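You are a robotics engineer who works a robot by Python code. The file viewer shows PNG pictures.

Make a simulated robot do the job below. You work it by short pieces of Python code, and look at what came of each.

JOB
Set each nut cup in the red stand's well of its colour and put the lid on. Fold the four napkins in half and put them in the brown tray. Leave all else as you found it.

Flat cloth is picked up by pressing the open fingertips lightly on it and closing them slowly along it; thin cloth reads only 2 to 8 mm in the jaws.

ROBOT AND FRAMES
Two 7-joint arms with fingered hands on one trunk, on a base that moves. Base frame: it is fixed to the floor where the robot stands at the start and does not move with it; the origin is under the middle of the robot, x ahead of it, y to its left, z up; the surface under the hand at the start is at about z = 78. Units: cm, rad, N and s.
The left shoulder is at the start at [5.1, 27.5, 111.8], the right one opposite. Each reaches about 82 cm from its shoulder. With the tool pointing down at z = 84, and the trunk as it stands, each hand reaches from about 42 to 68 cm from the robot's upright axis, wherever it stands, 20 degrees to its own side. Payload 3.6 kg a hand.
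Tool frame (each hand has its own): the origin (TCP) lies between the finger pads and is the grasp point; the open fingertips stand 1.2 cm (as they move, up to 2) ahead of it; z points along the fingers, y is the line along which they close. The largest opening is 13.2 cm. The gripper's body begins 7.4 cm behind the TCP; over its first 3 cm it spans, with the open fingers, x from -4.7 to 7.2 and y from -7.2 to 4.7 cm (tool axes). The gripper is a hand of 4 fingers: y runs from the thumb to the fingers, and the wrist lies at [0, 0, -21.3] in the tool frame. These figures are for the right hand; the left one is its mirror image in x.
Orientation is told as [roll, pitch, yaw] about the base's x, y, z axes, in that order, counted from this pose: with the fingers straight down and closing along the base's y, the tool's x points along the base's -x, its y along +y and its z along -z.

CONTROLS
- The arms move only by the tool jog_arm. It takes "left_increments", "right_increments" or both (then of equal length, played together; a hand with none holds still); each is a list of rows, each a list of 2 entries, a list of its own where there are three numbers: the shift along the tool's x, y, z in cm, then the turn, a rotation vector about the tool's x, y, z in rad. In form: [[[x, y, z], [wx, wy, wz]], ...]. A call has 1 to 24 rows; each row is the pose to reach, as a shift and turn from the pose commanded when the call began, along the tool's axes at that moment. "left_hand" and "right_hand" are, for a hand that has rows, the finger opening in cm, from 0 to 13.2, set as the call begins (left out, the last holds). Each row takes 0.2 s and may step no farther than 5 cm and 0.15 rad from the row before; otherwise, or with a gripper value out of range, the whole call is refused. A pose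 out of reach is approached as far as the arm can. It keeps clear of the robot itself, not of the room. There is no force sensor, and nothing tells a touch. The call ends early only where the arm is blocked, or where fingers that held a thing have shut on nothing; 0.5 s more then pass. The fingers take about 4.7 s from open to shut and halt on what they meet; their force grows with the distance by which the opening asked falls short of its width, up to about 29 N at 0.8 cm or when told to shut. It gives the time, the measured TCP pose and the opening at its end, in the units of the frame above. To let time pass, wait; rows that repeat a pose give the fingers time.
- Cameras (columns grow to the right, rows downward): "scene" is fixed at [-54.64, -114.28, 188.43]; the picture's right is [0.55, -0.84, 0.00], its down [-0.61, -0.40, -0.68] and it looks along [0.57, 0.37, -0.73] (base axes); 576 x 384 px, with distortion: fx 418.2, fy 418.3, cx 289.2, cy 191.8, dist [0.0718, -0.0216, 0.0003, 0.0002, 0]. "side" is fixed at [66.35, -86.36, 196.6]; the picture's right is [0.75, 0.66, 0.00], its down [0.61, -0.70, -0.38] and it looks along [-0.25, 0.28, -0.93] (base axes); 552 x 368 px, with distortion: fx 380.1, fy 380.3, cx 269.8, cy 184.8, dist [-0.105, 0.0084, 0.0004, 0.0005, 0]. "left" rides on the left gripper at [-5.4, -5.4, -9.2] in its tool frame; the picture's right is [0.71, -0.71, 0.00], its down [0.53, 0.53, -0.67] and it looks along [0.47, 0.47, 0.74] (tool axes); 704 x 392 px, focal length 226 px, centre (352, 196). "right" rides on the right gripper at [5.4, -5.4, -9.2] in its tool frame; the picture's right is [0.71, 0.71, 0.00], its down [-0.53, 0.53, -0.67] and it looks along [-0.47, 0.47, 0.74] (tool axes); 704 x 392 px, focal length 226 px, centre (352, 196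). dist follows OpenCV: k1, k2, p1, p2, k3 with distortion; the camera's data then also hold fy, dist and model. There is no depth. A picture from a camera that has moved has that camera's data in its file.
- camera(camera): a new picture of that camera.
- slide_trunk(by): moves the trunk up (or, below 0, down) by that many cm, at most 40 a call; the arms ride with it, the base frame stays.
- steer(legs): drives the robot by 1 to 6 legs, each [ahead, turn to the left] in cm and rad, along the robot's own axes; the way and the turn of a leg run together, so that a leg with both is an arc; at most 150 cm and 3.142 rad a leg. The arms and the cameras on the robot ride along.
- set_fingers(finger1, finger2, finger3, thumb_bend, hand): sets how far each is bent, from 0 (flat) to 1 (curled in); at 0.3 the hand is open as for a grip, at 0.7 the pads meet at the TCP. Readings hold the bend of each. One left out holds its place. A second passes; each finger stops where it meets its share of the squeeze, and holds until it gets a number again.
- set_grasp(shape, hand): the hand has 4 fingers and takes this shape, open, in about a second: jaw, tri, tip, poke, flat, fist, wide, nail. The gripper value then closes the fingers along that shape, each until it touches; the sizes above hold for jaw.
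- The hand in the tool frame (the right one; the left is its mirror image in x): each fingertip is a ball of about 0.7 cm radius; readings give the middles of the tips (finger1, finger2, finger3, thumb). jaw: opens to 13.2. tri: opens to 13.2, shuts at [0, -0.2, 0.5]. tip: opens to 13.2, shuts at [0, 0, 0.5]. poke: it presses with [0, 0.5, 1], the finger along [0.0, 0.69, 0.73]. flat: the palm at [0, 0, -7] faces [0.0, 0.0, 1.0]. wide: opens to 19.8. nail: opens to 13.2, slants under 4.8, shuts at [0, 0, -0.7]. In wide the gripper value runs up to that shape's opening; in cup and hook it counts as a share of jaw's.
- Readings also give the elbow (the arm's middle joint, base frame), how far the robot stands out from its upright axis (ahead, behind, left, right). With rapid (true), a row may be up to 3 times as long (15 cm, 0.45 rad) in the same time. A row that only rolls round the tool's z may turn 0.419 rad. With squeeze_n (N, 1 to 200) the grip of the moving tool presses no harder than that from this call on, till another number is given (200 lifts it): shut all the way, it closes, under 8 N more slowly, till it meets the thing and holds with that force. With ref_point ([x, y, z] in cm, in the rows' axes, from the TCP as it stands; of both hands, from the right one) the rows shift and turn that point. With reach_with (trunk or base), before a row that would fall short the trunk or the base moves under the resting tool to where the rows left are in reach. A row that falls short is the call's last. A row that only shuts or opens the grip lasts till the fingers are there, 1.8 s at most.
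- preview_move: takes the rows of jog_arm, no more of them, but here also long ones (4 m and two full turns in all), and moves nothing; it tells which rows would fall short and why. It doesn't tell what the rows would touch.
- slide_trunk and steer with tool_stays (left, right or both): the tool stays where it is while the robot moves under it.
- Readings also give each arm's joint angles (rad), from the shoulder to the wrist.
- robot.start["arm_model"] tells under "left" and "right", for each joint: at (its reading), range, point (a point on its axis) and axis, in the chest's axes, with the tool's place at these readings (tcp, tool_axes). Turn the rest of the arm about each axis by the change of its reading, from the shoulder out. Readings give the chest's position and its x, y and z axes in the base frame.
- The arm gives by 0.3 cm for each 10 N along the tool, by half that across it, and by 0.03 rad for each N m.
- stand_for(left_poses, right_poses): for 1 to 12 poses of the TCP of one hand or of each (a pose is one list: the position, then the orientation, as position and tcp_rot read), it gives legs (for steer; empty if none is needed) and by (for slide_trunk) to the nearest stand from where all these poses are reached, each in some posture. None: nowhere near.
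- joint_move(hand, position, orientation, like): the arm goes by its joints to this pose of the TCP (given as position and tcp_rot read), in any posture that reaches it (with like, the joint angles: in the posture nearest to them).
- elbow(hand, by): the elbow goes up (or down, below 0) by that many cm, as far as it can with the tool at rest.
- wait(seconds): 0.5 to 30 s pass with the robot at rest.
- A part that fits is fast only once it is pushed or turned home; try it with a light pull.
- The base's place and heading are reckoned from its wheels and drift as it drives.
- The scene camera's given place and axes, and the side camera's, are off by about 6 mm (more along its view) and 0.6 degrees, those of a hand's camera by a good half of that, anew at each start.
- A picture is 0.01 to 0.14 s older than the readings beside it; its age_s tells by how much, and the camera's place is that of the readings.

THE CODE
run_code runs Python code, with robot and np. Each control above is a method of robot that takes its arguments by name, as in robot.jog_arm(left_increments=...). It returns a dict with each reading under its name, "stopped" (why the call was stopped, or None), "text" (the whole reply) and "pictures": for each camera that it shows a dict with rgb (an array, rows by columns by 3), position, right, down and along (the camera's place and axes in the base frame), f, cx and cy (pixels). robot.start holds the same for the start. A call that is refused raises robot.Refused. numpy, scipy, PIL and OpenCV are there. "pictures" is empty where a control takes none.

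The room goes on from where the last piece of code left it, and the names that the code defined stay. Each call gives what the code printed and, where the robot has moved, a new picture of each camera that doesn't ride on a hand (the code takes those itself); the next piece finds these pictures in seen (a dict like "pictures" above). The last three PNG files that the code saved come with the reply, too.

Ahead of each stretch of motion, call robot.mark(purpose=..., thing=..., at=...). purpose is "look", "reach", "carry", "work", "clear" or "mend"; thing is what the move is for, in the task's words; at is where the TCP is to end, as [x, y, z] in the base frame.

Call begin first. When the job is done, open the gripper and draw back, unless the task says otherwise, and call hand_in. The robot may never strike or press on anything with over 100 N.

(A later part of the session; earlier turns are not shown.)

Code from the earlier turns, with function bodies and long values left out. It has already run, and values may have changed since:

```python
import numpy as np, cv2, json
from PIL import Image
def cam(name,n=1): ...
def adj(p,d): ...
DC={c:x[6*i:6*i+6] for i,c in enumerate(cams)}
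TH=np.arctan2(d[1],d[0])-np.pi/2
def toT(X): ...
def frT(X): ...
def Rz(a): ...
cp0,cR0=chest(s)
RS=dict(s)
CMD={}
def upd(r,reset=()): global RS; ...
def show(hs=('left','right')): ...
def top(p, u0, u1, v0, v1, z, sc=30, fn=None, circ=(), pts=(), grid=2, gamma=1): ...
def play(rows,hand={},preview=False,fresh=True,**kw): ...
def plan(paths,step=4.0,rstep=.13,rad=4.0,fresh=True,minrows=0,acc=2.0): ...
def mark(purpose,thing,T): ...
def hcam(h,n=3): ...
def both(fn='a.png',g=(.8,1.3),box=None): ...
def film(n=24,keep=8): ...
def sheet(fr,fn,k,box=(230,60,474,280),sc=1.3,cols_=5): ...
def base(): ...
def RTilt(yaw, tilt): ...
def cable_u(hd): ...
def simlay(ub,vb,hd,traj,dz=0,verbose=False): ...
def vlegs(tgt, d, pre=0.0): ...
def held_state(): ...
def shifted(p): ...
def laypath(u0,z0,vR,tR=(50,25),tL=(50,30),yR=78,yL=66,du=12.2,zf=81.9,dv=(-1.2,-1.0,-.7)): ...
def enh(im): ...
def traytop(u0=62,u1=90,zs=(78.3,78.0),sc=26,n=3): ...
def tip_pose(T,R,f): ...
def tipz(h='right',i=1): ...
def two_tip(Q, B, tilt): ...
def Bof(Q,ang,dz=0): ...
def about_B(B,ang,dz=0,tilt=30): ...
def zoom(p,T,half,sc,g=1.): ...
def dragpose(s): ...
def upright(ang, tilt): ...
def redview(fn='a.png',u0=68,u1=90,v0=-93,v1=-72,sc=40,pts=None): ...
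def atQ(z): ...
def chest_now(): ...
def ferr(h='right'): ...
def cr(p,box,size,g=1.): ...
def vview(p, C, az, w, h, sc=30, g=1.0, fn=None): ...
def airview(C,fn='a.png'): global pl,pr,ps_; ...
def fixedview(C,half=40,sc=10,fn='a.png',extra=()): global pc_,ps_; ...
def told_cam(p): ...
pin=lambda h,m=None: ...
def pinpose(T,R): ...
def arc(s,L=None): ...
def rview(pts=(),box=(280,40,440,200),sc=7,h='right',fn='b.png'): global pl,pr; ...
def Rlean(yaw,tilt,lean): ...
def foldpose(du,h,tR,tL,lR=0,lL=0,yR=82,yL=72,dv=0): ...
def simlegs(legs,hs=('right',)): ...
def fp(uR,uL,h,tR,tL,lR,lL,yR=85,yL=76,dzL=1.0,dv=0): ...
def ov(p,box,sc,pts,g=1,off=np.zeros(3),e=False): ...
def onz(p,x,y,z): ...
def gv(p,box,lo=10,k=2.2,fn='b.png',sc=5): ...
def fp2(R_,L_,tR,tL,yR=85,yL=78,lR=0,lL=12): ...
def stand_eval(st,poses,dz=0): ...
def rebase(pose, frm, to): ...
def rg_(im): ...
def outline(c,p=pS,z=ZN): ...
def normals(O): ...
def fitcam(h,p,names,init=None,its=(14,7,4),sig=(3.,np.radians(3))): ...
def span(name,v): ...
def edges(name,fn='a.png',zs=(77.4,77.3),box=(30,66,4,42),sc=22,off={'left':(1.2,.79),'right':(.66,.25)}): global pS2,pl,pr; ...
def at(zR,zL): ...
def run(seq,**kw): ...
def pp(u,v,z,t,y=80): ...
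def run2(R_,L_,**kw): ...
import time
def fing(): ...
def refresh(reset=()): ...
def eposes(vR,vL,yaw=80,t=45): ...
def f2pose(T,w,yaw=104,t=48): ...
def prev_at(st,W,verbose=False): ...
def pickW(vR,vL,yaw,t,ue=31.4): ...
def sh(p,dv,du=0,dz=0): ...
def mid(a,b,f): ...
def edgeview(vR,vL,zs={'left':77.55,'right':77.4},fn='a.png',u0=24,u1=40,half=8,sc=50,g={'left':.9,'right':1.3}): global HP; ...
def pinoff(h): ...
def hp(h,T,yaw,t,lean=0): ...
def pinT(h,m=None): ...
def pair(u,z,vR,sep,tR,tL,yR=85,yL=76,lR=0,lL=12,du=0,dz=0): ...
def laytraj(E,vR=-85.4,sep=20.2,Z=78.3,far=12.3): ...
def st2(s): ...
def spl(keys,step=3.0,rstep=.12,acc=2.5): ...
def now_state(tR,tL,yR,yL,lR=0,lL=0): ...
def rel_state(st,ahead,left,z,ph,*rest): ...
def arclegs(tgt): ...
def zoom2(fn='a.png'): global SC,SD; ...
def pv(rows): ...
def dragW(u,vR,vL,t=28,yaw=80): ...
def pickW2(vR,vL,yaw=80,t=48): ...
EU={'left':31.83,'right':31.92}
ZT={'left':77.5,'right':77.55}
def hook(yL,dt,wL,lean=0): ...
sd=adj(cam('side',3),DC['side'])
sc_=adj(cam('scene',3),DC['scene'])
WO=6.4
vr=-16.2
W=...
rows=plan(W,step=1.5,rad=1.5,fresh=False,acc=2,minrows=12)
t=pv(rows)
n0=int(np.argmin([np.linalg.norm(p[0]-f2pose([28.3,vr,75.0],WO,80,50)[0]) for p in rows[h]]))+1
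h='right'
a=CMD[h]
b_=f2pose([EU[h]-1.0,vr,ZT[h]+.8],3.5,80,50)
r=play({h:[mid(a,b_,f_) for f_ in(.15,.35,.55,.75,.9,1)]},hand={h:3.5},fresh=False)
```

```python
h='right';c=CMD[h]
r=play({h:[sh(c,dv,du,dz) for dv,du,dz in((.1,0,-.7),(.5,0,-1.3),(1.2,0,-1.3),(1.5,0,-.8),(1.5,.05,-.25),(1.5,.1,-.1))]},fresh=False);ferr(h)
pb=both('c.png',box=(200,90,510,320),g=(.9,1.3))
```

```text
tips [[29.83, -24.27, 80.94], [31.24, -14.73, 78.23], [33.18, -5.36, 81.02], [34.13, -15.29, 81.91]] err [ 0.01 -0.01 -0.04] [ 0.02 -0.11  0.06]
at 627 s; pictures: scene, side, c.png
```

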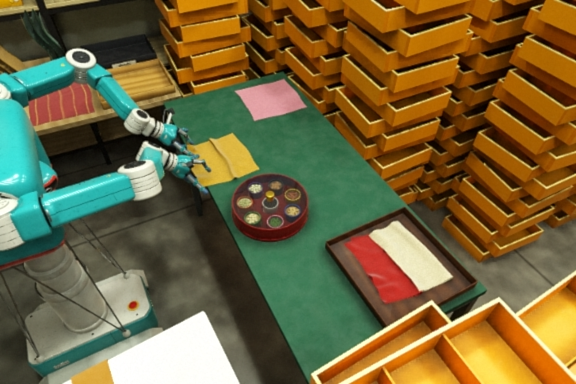

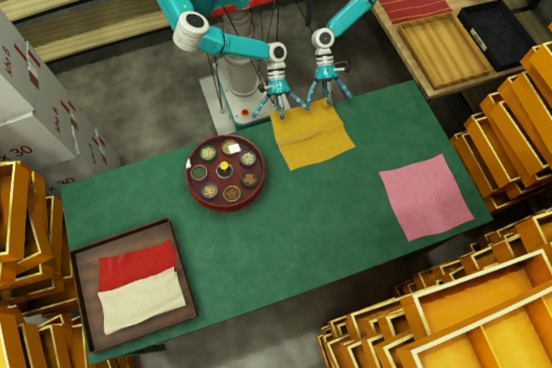

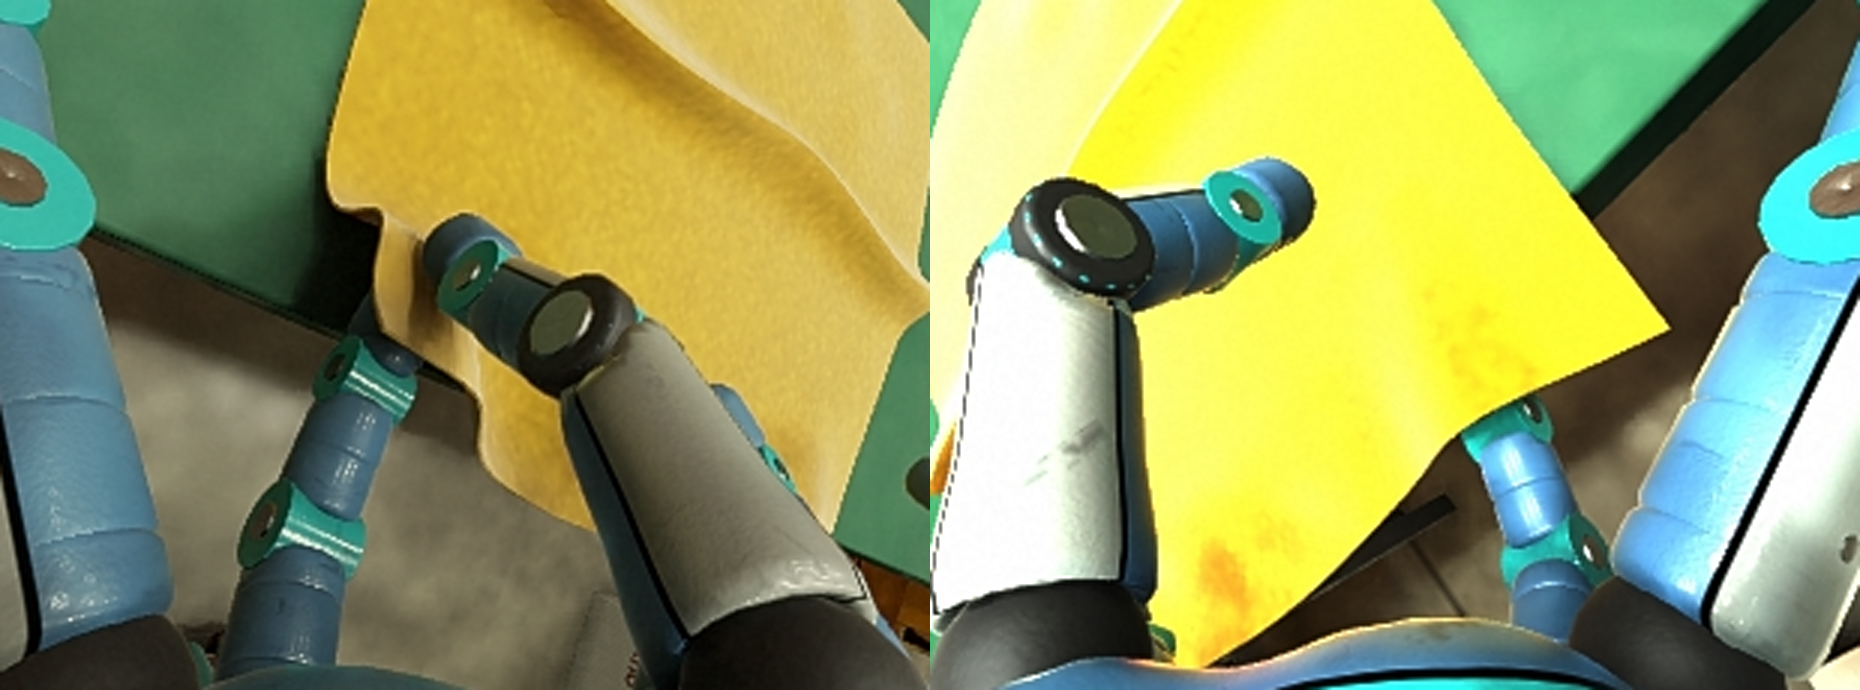

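```python
h='right';c=CMD[h]
r=play({h:[sh(c,dv,du,dz) for dv,du,dz in((-.25,-.15,.2),(-.5,-.2,.2),(-.7,-.25,0),(-.7,-.3,-.3),(-.7,-.3,-.4))]},hand={h:0},fresh=False,squeeze_n=15);print(r['stopped'],RS['left_width'],RS['right_width'],RS['clock']);fing();ferr(h)
time.sleep(.8);pb=both('c.png',box=(200,90,510,320),g=(.9,1.3))
```

```text
None 0.0 0.0 631.4
L [0.9, 0.62] [-0.27, 0.69] R [0.53, 0.91] [-0.62, 0.68] roll [-48.53, -49.9]
tips [[29.55, -25.01, 80.55], [32.24, -15.79, 79.01], [32.79, -6.07, 80.66], [32.82, -15.8, 80.04]] err [ 0.01 -0.05 -0.05] [-0.1  -0.08 -0.07]
at 633 s; pictures: scene, side, c.png
```

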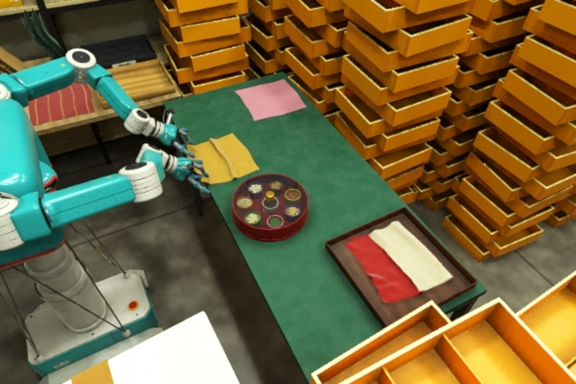

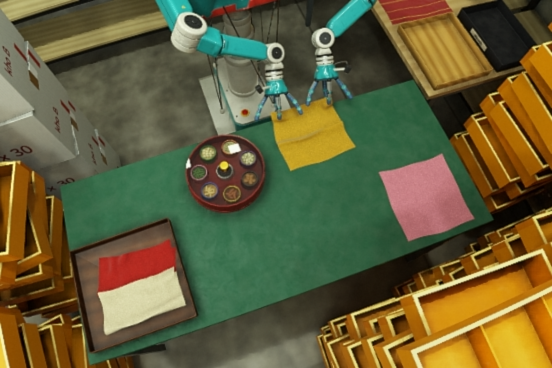

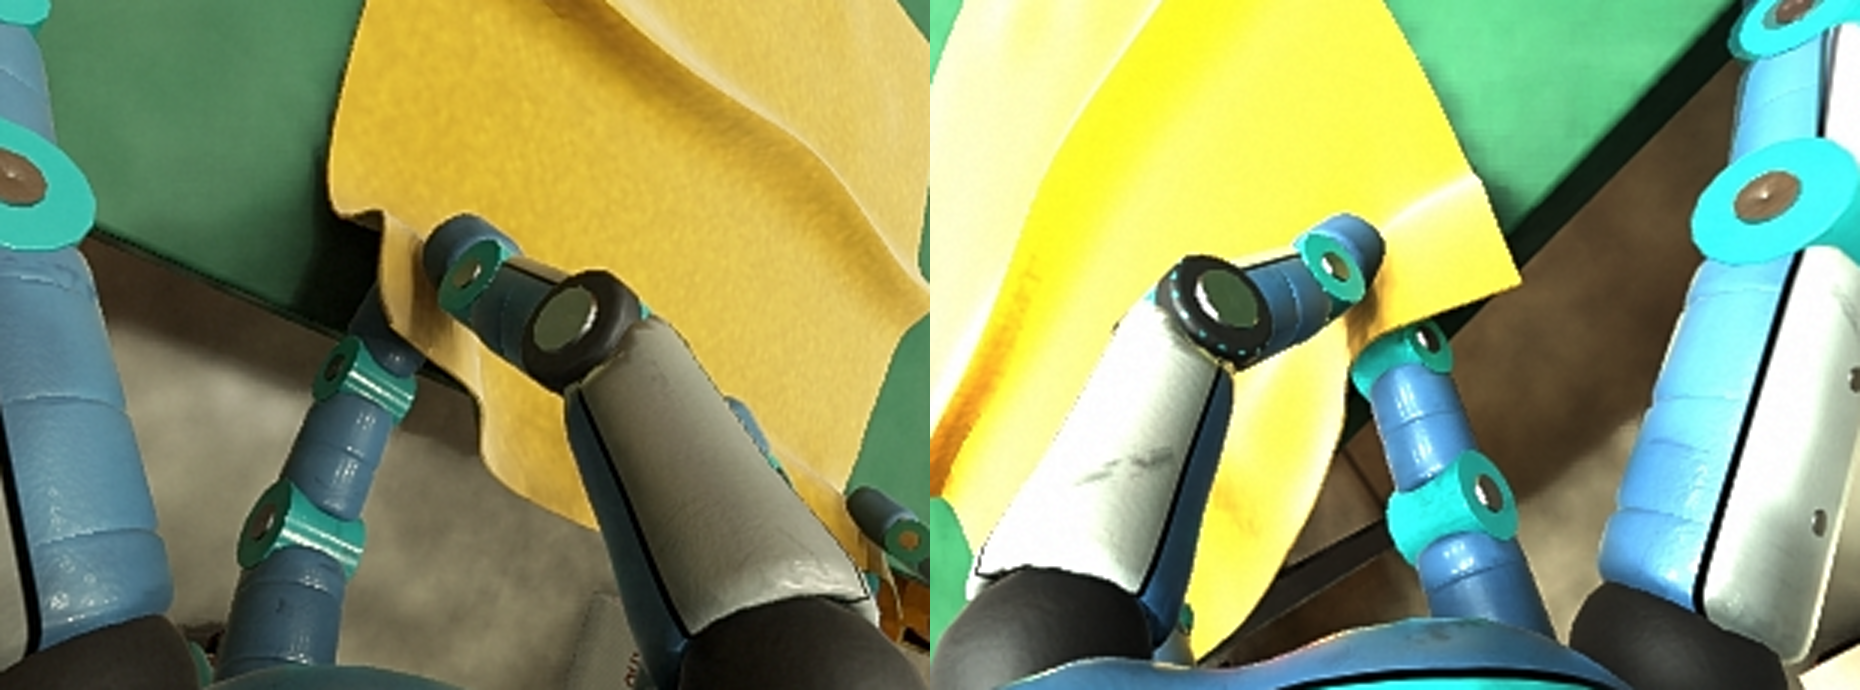

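```python
PO={h:pinoff(h) for h in('left','right')};print(PO)
s0=now_state(50,49,80,80);print(np.round(s0,2));SEP=20.0
b=base();sT=rel_state(b,49,1,112,17,SEP,40,40,84,80,0,5,0);print(np.round(sT,1))
rowsA=spl([s0,[34,-6.4,83.5,-1,19.4,49,48,80,80,0,0,.5],[35.5,-6.4,89,0,SEP,46,46,81,80,0,0,0],[36,-7,98,1,SEP,43,43,82,80,0,1,0],[31,-9,106.5,7,SEP,41,41,83,80,0,3,0],sT],step=3.3)
t=pv(rowsA);print(len(rowsA['left']),t)
if 'every row' in t:
    mark('carry','yellow napkin',toT(rowsA['left'][-1][0]))
    r=play(rowsA,fresh=False);print(r['stopped']);show();fing();pb=both('c.png',g=(.9,1.2))
    legs=arclegs((11.5,-36.5,-19));print(legs);simlegs(legs,('right','left'))
```

```text
{'left': array([0.  , 0.32, 0.66]), 'right': array([ 0.  , -0.04,  0.8 ])}
[32.7  -6.33 79.57 -1.1  18.78 50.   49.   81.1  81.1   0.    0.    1.34]
[ 23.  -12.4 112.   17.1  20.   40.   40.   84.   80.    0.    5.    0. ]
15 every row is in reach
None
t 639.0 base [-25.97 -13.41] 0.1 chest [-28.16, 0.94, 109.01] [0.8652, -0.4984, -0.0542]
left [ 20.24  -2.77 112.79] [-39.82   3.5   93.69] w 0.0 elbow [  2.22  25.97 129.11] q [2.112, 0.956, -1.368, 2.032, -1.663, 1.485, 1.644]
right [ 25.48 -22.05 112.53] [-40.11   0.   100.79] w 0.0 elbow [  4.15 -52.43 126.31] q [1.993, 0.923, -1.318, 1.868, -1.724, 1.372, 1.253]
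L [0.77, 0.59] [0.01, 0.62] R [0.12, 0.85] [-0.81, 0.7] roll [-39.82, -40.11]
[[0.0, -0.773949860552891], [44.3753594196688, 0.44119474626610566]]
-26.0 -13.4 -22.1 lim 13.6 [[-12.8, -60.9, 126.3], [15.0, 12.4, 129.1]]
-26.0 -13.4 -44.3 lim 11.7 [[-31.7, -62.4, 126.3], [21.7, -5.0, 129.1]]
-8.5 -27.0 -31.6 lim 12.4 [[-3.4, -76.1, 126.3], [36.2, -8.3, 129.1]]
11.5 -36.5 -19.0 lim 14.1 [[27.2, -83.2, 126.3], [51.0, -8.5, 129.1]]
at 640 s; pictures: scene, side, c.png
```

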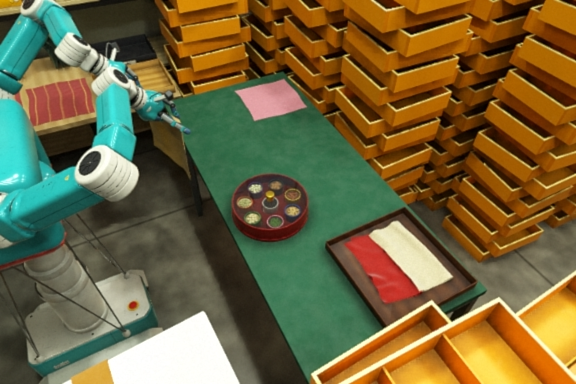

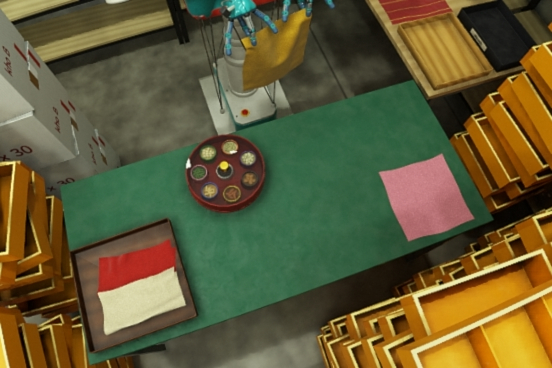

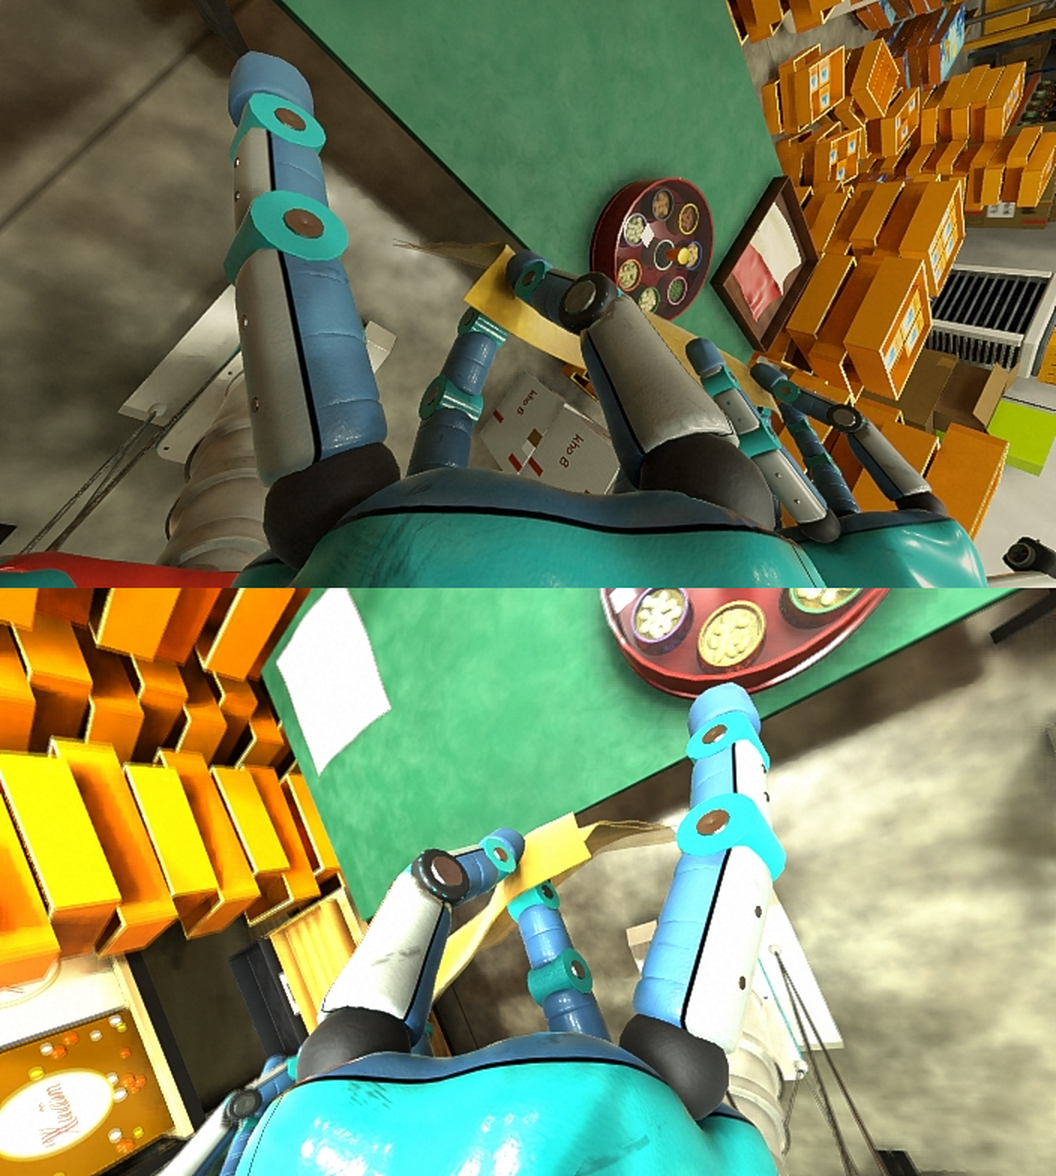

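```python
pb=both('c.png',box=(270,120,440,260),g=(.8,1.));ims=[cv2.resize(p['rgb'][120:260,270:440],None,fx=5,fy=5,interpolation=cv2.INTER_CUBIC) for p in pb];Image.fromarray(np.hstack(ims)).save('c.png')
print(RS['left_fingertips'],RS['right_fingertips'],RS['left_bend'],RS['right_bend']);ferr('left');ferr('right')
sd=cam('side',3);sc_=cam('scene',3)
Image.fromarray(np.hstack([cv2.resize(sc_['rgb'][60:190,100:230],None,fx=6,fy=6,interpolation=cv2.INTER_CUBIC),cv2.resize(sd['rgb'][0:130,200:340],None,fx=6,fy=6,interpolation=cv2.INTER_CUBIC)])).save('b.png')
```

```text
[[-8.2, -0.03, 0.04], [-0.07, 0.77, 0.59], [7.54, -0.02, 0.36], [0.01, 0.01, 0.62]] [[7.44, 0.02, 0.39], [-0.02, 0.12, 0.85], [-7.5, 0.01, 0.45], [0.0, -0.81, 0.7]] [0.2, 0.69, 0.28, 0.7] [0.27, 0.69, 0.28, 0.7]
tips [[19.76, 5.4, 112.28], [20.03, -2.77, 111.84], [20.97, -10.28, 112.99], [20.63, -2.78, 112.31]] err [ 0.33 -0.01  0.09] [-0.3  -0.15  0.34]
tips [[27.11, -29.31, 112.22], [25.93, -21.94, 111.8], [24.36, -14.63, 112.18], [26.53, -21.85, 112.52]] err [ 0.06 -0.03 -0.05] [0.11 0.18 0.21]
at 641 s; pictures: c.png, b.png
```

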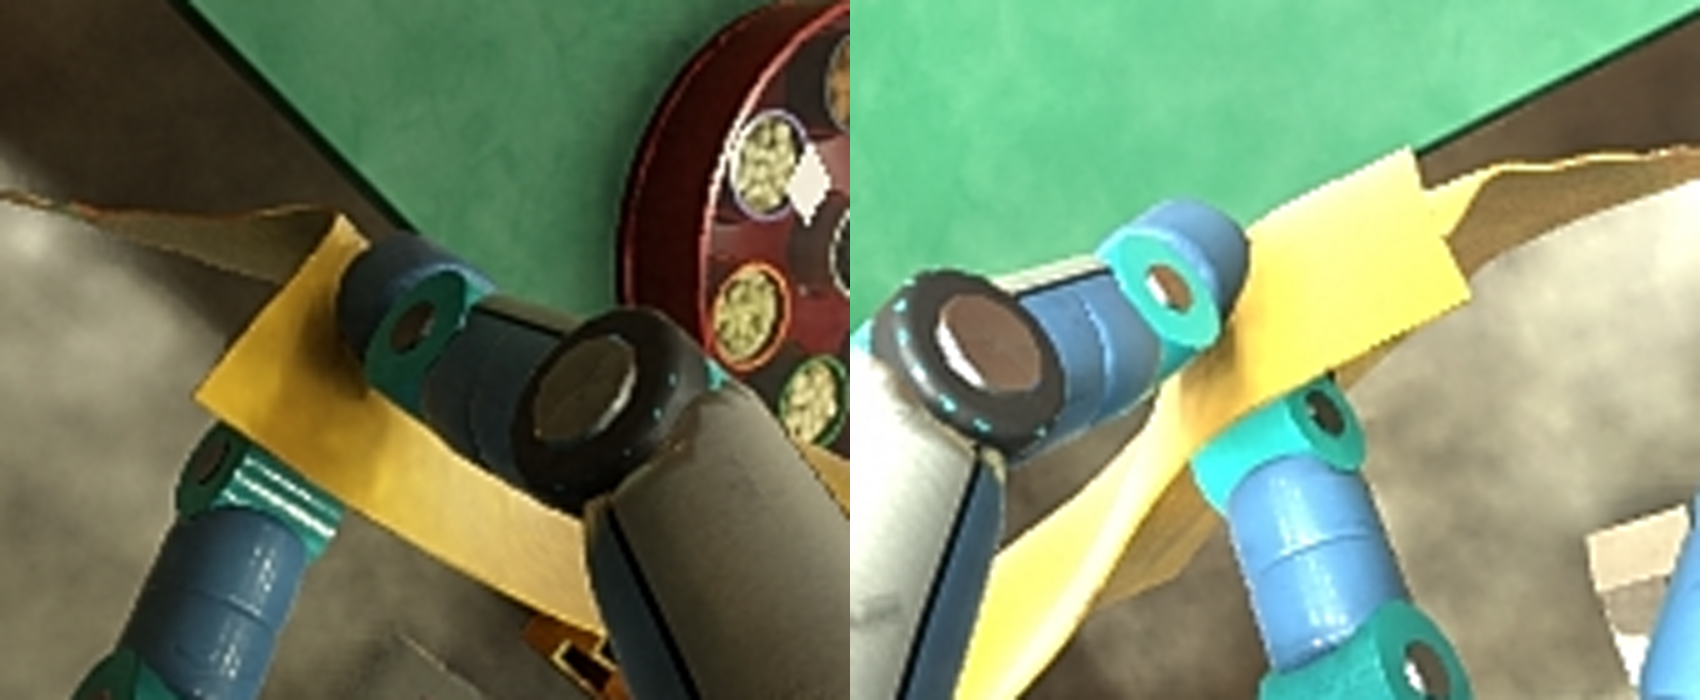

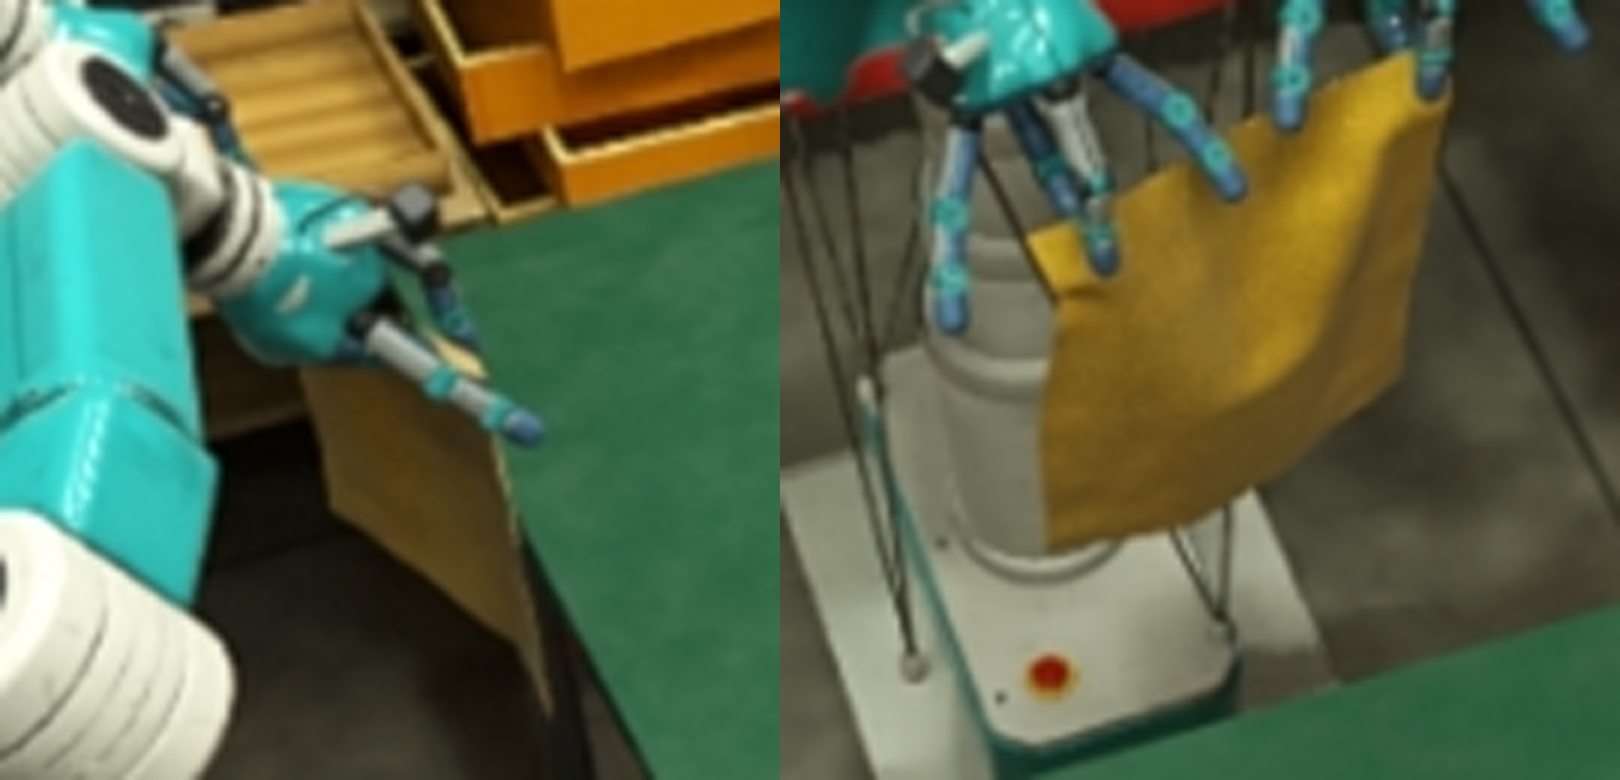

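```python
mark('carry','yellow napkin',[58,-41,112])
r=upd(robot.steer(legs=legs),('left','right'));print(r['stopped']);show();fing()
b=base();print(32-1.3-cable_u(b[2]))
time.sleep(1)
ps=[hcam('left',3),hcam('right',3)]
ims=[top(p,52,94,-98,-56,z,18,None,grid=2,gamma=g) for p,z,g in zip(ps,(80.75,80.6),(.8,1.1))]
Image.fromarray(np.hstack(ims)).save('a.png');pb=both('c.png',g=(.9,1.2))
```

```text
None
t 646.5 base [ 11.   -38.04] -20.0 chest [-8.85, -39.36, 109.02] [0.6443, -0.7628, -0.0544]
left [ 58.02 -44.03 112.73] [-39.82   3.5   74.26] w 0.0 elbow [ 50.79 -11.   129.11] q [2.112, 0.951, -1.37, 2.026, -1.665, 1.491, 1.651]
right [ 56.32 -63.84 112.5 ] [-40.22   0.    81.37] w 0.0 elbow [ 25.88 -85.28 126.2 ] q [1.99, 0.925, -1.314, 1.869, -1.726, 1.368, 1.248]
L [0.77, 0.59] [0.01, 0.62] R [0.01, 0.77] [-0.77, 0.81] roll [-39.82, -40.22]
13.911093702387568
at 648 s; pictures: scene, side, a.png, c.png
```

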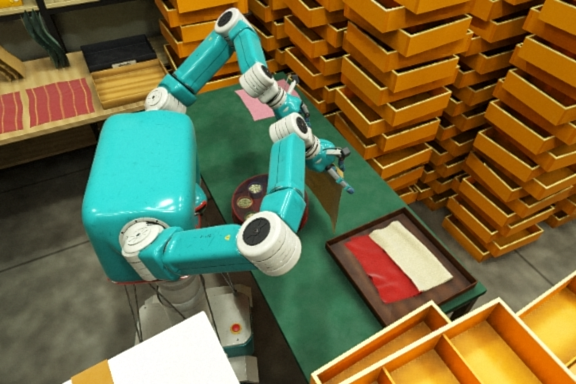

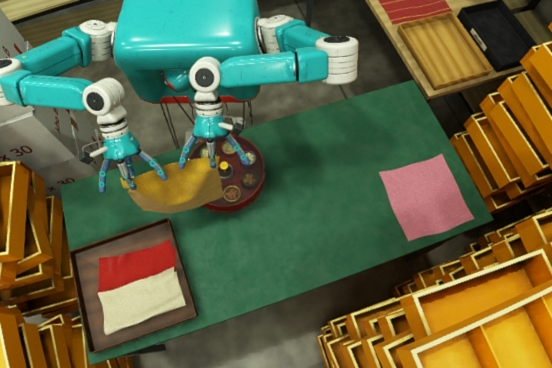

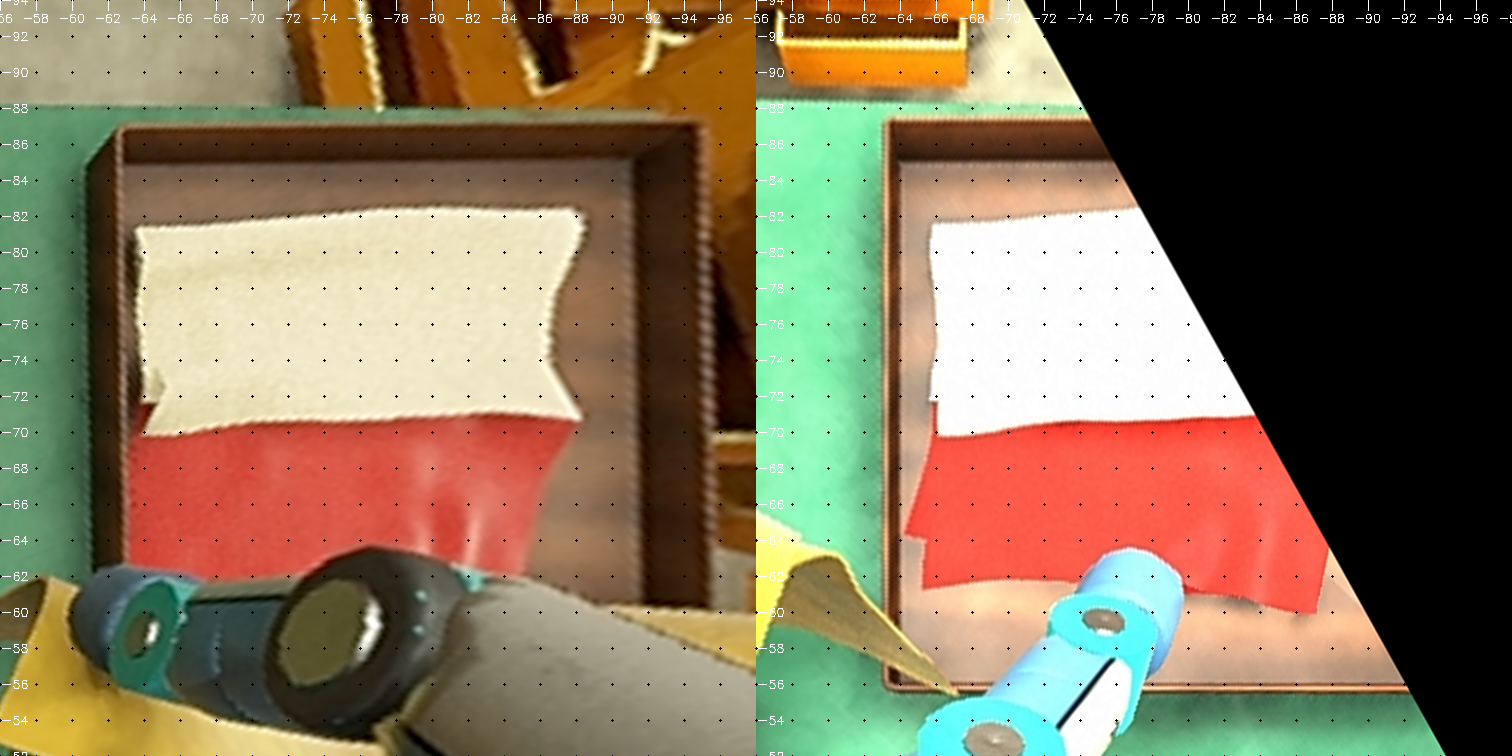

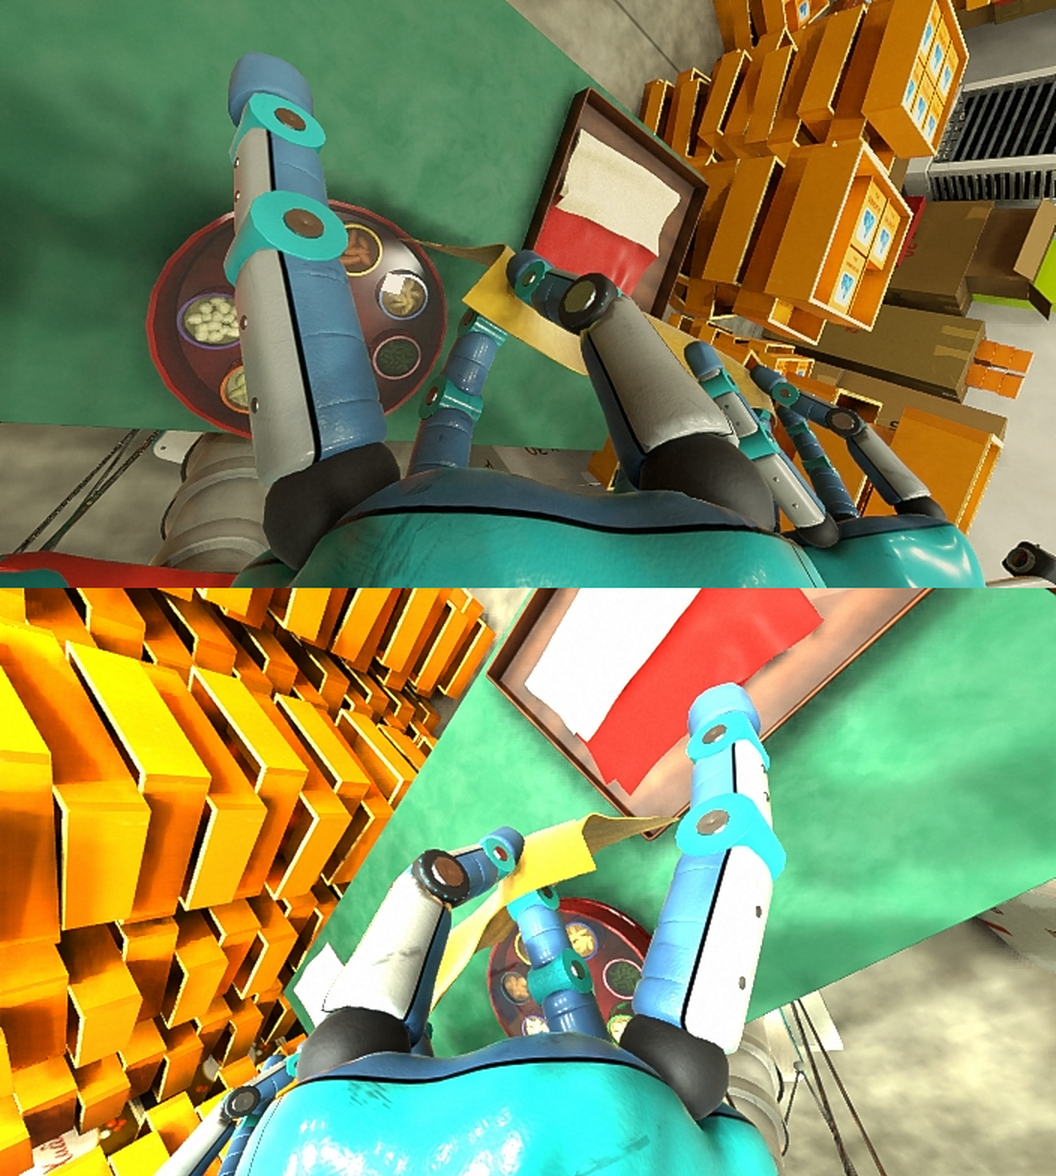

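```python
PO={h:pinoff(h) for h in('left','right')};print(PO)
E=60.2;Z=78.7;VM=-76.3;SEP=20.1
s0=now_state(40,40,81.2,77,0,5);print(np.round(s0,1))
sH=[E-.3,VM,103.6,-1,SEP,35,40,86,77,0,10,0]
K1=[s0,[58.5,-64,111,-2.5,SEP,38,40,85,79,0,7,0],[E-.5,-74.5,107.3,-1,SEP,35,40,86,78,0,9,0],sH]
sF=[E+11.5,VM,Z+11.4,0,SEP,42,45,86,77,0,12,0]
K2=[sH,[E,VM,Z+23.4,-1,SEP,35,40,86,77,0,10,0],[E+1.2,VM,Z+22,-1,SEP,36,41,86,77,0,10,0],[E+3.9,VM,Z+19.4,-.5,SEP,38,42,86,77,0,11,0],sF]
sE=[E+2.8,VM,80.7,0,SEP,33,28,85,74,-7,13,0]
K3=[sF,[E+8.9,VM,Z+9.2,0,SEP,40,40,86,76,-1,12,0],[E+5.3,VM,Z+5.8,0,SEP,36,34,85,75,-4,13,0],sE]
sW=list(sE);sW[0]-=2.8;sW[2]+=1.5
allk=K1+K2[1:]+K3[1:]+[sW]
T={h:[st2(k)[h] for k in allk] for h in('left','right')}
print(pv(T));simlay(*base(),T,verbose=True)
```

```text
{'left': array([0.  , 0.39, 0.6 ]), 'right': array([ 0.  , -0.38,  0.79])}
[ 57.6 -54.  112.1  -2.8  19.9  40.   40.   84.   79.8   0.    5.   -0.1]
every row is in reach
right [ 56.32 -63.84 112.5 ] 0.0 [ 1.84  1.2  -1.31  1.75 -1.67  1.22  0.84] [ 18.33 -76.29 123.54]
right [ 57.28 -73.94 111.39] 0.0 [ 1.74  1.27 -1.31  1.51 -1.55  1.16  0.46] [ 16.63 -77.81 121.73]
right [ 58.76 -84.48 107.73] 0.0 [ 1.64  1.19 -1.29  1.06 -1.4   1.16 -0.02] [ 18.91 -77.61 119.07]
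right [ 58.96 -86.28 104.03] 0.0 [ 1.56  1.17 -1.29  1.02 -1.38  1.09 -0.08] [ 19.1  -77.95 117.31]
right [ 59.26 -86.28 102.53] 0.0 [ 1.54  1.16 -1.3   1.03 -1.39  1.06 -0.08] [ 19.27 -78.   116.65]
right [ 60.46 -86.28 101.12] 0.0 [ 1.52  1.13 -1.3   0.99 -1.39  1.02 -0.09] [ 20.16 -77.67 115.8 ]
right [ 63.23 -86.29  98.49] 0.0 [ 1.48  1.03 -1.28  0.85 -1.38  0.95 -0.16] [ 22.65 -76.39 113.94]
right [ 70.89 -86.29  90.43] 2.95 [ 1.44  0.54 -1.16  0.05 -1.21  0.87 -0.67] [ 32.07 -66.2  108.12]
right [ 68.3  -86.28  88.26] 0.53 [ 1.42  0.57 -1.21  0.11 -1.21  0.85 -0.63] [ 31.35 -67.28 107.6 ]
right [ 64.74 -86.23  84.91] 1.28 [ 1.39  0.54 -1.24  0.05 -1.26  0.87 -0.6 ] [ 31.55 -66.65 106.35]
right [ 62.27 -86.19  81.15] 2.19 [ 1.34  0.52 -1.24  0.05 -1.34  0.85 -0.56] [ 31.28 -66.46 104.56]
right [ 59.47 -86.19  82.65] 4.08 [ 1.35  0.56 -1.15  0.05 -1.4   0.92 -0.59] [ 30.92 -67.41 105.57]
left [ 58.02 -44.03 112.73] 0.0 [ 2.13  0.48 -1.42  1.46 -1.72  1.44  1.56] [ 48.13 -10.37 128.1 ]
left [ 58.87 -53.87 111.71] 0.0 [ 2.14  0.13 -1.42  0.91 -1.73  1.35  1.34] [ 43.68 -19.54 124.59]
left [ 59.81 -64.34 108.01] 4.77 [ 2.11 -0.33 -1.44  0.14 -1.66  1.19  1.02] [ 34.75 -27.72 117.  ]
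left [ 60.02 -66.13 104.31] 5.67 [ 2.04 -0.36 -1.52  0.14 -1.61  1.12  1.04] [ 34.96 -27.9  114.9 ]
left [ 60.32 -66.13 102.81] 5.65 [ 2.02 -0.36 -1.57  0.14 -1.58  1.09  1.04] [ 35.15 -27.88 114.17]
left [ 61.51 -66.13 101.41] 5.86 [ 1.98 -0.36 -1.62  0.14 -1.56  1.06  1.05] [ 35.63 -27.74 113.31]
left [ 64.11 -66.11  98.8 ] 6.62 [ 1.91 -0.35 -1.68  0.14 -1.56  0.98  1.04] [ 36.8  -27.26 111.7 ]
left [ 71.59 -66.1   90.79] 10.81 [ 1.69 -0.29 -1.82  0.14 -1.59  0.79  1.05] [ 39.8  -25.23 106.68]
left [ 69.05 -66.11  88.6 ] 10.31 [ 1.68 -0.31 -1.79  0.14 -1.52  0.83  1.01] [ 39.25 -25.48 106.3 ]
left [ 65.53 -66.12  85.21] 9.6 [ 1.65 -0.35 -1.74  0.14 -1.49  0.85  0.97] [ 38.42 -25.74 105.34]
left [ 63.1  -66.14  81.4 ] 10.09 [ 1.6  -0.37 -1.69  0.14 -1.48  0.87  0.93] [ 37.89 -25.69 104.02]
left [ 60.3  -66.14  82.9 ] 8.41 [ 1.64 -0.38 -1.68  0.14 -1.5   0.9   0.97] [ 37.43 -26.19 105.13]
at 648 s; pictures: scene, side
```

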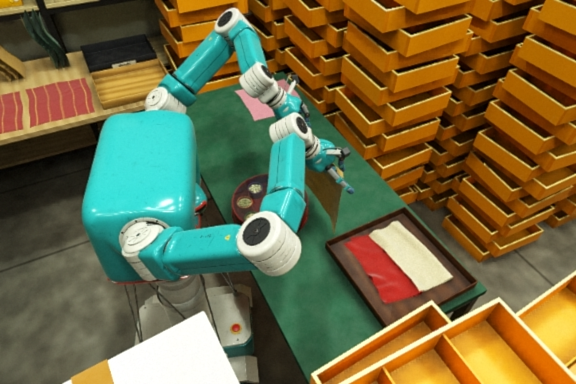

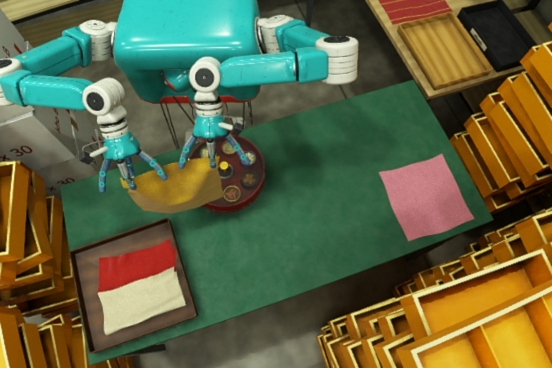

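```python
_b=RS['robot x, y, heading'];_R=Rz(-_b[2]);CHP=_R@(np.array(RS['chest position'])-[_b[0],_b[1],0]);CHR=_R@np.array(RS['chest axes']).T
def chest_at(u,v,hd,dz=0):
    R=Rz(TH+hd);return frT([u,v,0])+R@CHP+[0,0,dz],R@CHR
print(CHP,CHR.round(3),cR0.round(3))
simlay(*base(),T,verbose=True)
```

```text
[  1.1   -0.1  109.02] [[ 1.   -0.    0.05]
 [ 0.    1.    0.  ]
 [-0.05  0.    1.  ]] [[ 1.    0.    0.05]
 [ 0.    1.   -0.  ]
 [-0.05  0.    1.  ]]
right [ 56.32 -63.84 112.5 ] 0.0 [ 1.99  0.92 -1.32  1.87 -1.73  1.37  1.25] [ 26.08 -85.22 126.11]
right [ 57.28 -73.94 111.39] 0.0 [ 1.87  1.12 -1.32  1.8  -1.67  1.27  0.95] [ 21.9  -90.02 123.72]
right [ 58.76 -84.48 107.73] 0.0 [ 1.73  1.22 -1.33  1.6  -1.58  1.16  0.56] [ 19.51 -92.62 120.74]
right [ 58.96 -86.28 104.03] 0.0 [ 1.66  1.23 -1.35  1.6  -1.61  1.09  0.54] [ 19.11 -93.32 119.15]
right [ 59.26 -86.28 102.53] 0.0 [ 1.63  1.22 -1.36  1.6  -1.63  1.06  0.55] [ 19.36 -93.37 118.55]
right [ 60.46 -86.28 101.12] 0.0 [ 1.61  1.19 -1.37  1.58 -1.67  1.01  0.56] [ 20.17 -93.18 117.79]
right [ 63.23 -86.29  98.49] 0.0 [ 1.57  1.11 -1.38  1.49 -1.72  0.93  0.55] [ 22.14 -92.47 116.14]
right [ 70.89 -86.29  90.43] 0.0 [ 1.45  0.84 -1.41  1.11 -1.76  0.72  0.43] [ 28.21 -88.4  110.45]
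right [ 68.3  -86.28  88.26] 0.0 [ 1.43  0.9  -1.44  1.24 -1.84  0.73  0.54] [ 26.72 -89.76 110.31]
right [ 64.74 -86.23  84.91] 0.0 [ 1.41  0.94 -1.49  1.37 -1.97  0.79  0.72] [ 25.5  -90.74 110.  ]
right [ 62.27 -86.19  81.15] 0.0 [ 1.37  0.94 -1.54  1.43 -2.07  0.83  0.83] [ 25.16 -90.95 108.84]
right [ 59.47 -86.19  82.65] 0.0 [ 1.38  1.04 -1.53  1.59 -2.1   0.86  0.89] [ 22.89 -92.56 110.2 ]
left [ 58.02 -44.03 112.73] 0.0 [ 2.1   0.96 -1.37  2.04 -1.68  1.48  1.65] [ 50.93 -10.79 128.92]
left [ 58.87 -53.87 111.71] 0.0 [ 2.1   0.67 -1.4   1.73 -1.74  1.42  1.62] [ 51.16 -19.64 127.94]
left [ 59.81 -64.34 108.01] 0.0 [ 2.07  0.34 -1.44  1.32 -1.8   1.32  1.55] [ 49.26 -29.17 124.43]
left [ 60.02 -66.13 104.31] 0.0 [ 2.01  0.29 -1.47  1.29 -1.86  1.25  1.57] [ 49.48 -30.44 122.24]
left [ 60.32 -66.13 102.81] 0.0 [ 1.99  0.28 -1.49  1.3  -1.88  1.24  1.58] [ 49.75 -30.49 121.48]
left [ 61.51 -66.13 101.41] 0.0 [ 1.97  0.28 -1.52  1.29 -1.92  1.2   1.59] [ 50.09 -30.48 120.61]
left [ 64.11 -66.11  98.8 ] 0.0 [ 1.91  0.28 -1.55  1.24 -1.97  1.13  1.58] [ 50.81 -30.29 118.73]
left [ 71.59 -66.1   90.79] 0.0 [ 1.74  0.19 -1.64  0.97 -2.09  0.91  1.49] [ 51.23 -31.23 112.38]
left [ 69.05 -66.11  88.6 ] 0.0 [ 1.72  0.19 -1.62  1.01 -2.03  0.93  1.47] [ 51.31 -31.13 111.72]
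left [ 65.53 -66.12  85.21] 0.0 [ 1.67  0.18 -1.61  1.07 -1.99  0.93  1.48] [ 51.43 -30.95 110.32]
left [ 63.1  -66.14  81.4 ] 0.0 [ 1.61  0.14 -1.6   1.03 -1.92  0.92  1.41] [ 50.94 -31.46 108.15]
left [ 60.3  -66.14  82.9 ] 0.0 [ 1.65  0.17 -1.6   1.16 -1.95  0.97  1.53] [ 51.26 -31.17 109.65]
at 648 s; pictures: none, as the robot has not moved
```

```python
sH=[E-.3,VM,103.6,-1,SEP,28,38,81,76,-7,11,0]
K1=[s0,[58.5,-64,111,-2.5,SEP,34,40,83,79,-3,7,0],[E-.5,-74.5,107.3,-1,SEP,29,39,81,77,-6,10,0],sH]
sF=[E+11.5,VM,Z+11.4,0,SEP,40,44,83,76,-6,12,0]
K2=[sH,[E,VM,Z+23.4,-1,SEP,28,38,81,76,-7,11,0],[E+1.2,VM,Z+22,-1,SEP,29,39,81,76,-7,11,0],[E+3.9,VM,Z+19.4,-.5,SEP,32,40,82,76,-7,11,0],sF]
sE=[E+2.8,VM,80.7,0,SEP,30,28,83,74,-8,13,0]
K3=[sF,[E+8.9,VM,Z+9.2,0,SEP,38,40,83,76,-6,12,0],[E+5.3,VM,Z+5.8,0,SEP,34,34,83,75,-7,13,0],sE]
sW=list(sE);sW[0]-=2.8;sW[2]+=1.5
allk=K1+K2[1:]+K3[1:]+[sW]
T={h:[st2(k)[h] for k in allk] for h in('left','right')}
print(pv(T));simlay(*base(),{'right':T['right'],'left':T['left'][:1]},verbose=True);
```

```text
every row is in reach
right [ 56.32 -63.84 112.5 ] 0.0 [ 1.99  0.92 -1.32  1.87 -1.73  1.37  1.25] [ 26.08 -85.22 126.11]
right [ 57.32 -73.87 111.44] 0.0 [ 1.92  1.05 -1.34  1.73 -1.64  1.37  0.97] [ 23.38 -88.57 124.54]
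right [ 58.84 -84.34 107.8 ] 0.0 [ 1.81  1.11 -1.39  1.52 -1.62  1.34  0.68] [ 22.33 -90.5  122.1 ]
right [ 59.05 -86.13 104.11] 0.0 [ 1.75  1.11 -1.42  1.52 -1.66  1.29  0.67] [ 22.38 -91.08 120.58]
right [ 59.35 -86.13 102.61] 0.0 [ 1.73  1.1  -1.43  1.52 -1.68  1.26  0.69] [ 22.64 -91.13 119.96]
right [ 60.54 -86.13 101.2 ] 0.0 [ 1.71  1.08 -1.44  1.49 -1.71  1.22  0.7 ] [ 23.42 -90.87 119.19]
right [ 63.3  -86.15  98.56] 0.0 [ 1.66  1.02 -1.45  1.43 -1.77  1.12  0.69] [ 24.92 -90.3  117.47]
right [ 70.92 -86.17  90.46] 0.0 [ 1.51  0.79 -1.47  1.12 -1.91  0.82  0.66] [ 29.52 -87.03 111.43]
right [ 68.33 -86.17  88.29] 0.0 [ 1.48  0.85 -1.5   1.24 -1.95  0.83  0.73] [ 28.06 -88.54 111.12]
right [ 64.76 -86.16  84.94] 0.0 [ 1.45  0.9  -1.53  1.36 -1.99  0.87  0.8 ] [ 26.64 -89.83 110.53]
right [ 62.3  -86.15  81.19] 0.0 [ 1.4   0.9  -1.56  1.39 -2.01  0.89  0.83] [ 26.25 -90.12 109.32]
right [ 59.5  -86.15  82.69] 0.0 [ 1.42  1.   -1.56  1.55 -2.04  0.92  0.9 ] [ 24.02 -91.82 110.75]
left [ 58.02 -44.03 112.73] 0.0 [ 2.1   0.96 -1.37  2.04 -1.68  1.48  1.65] [ 50.93 -10.79 128.92]
at 648 s; pictures: scene, side
```

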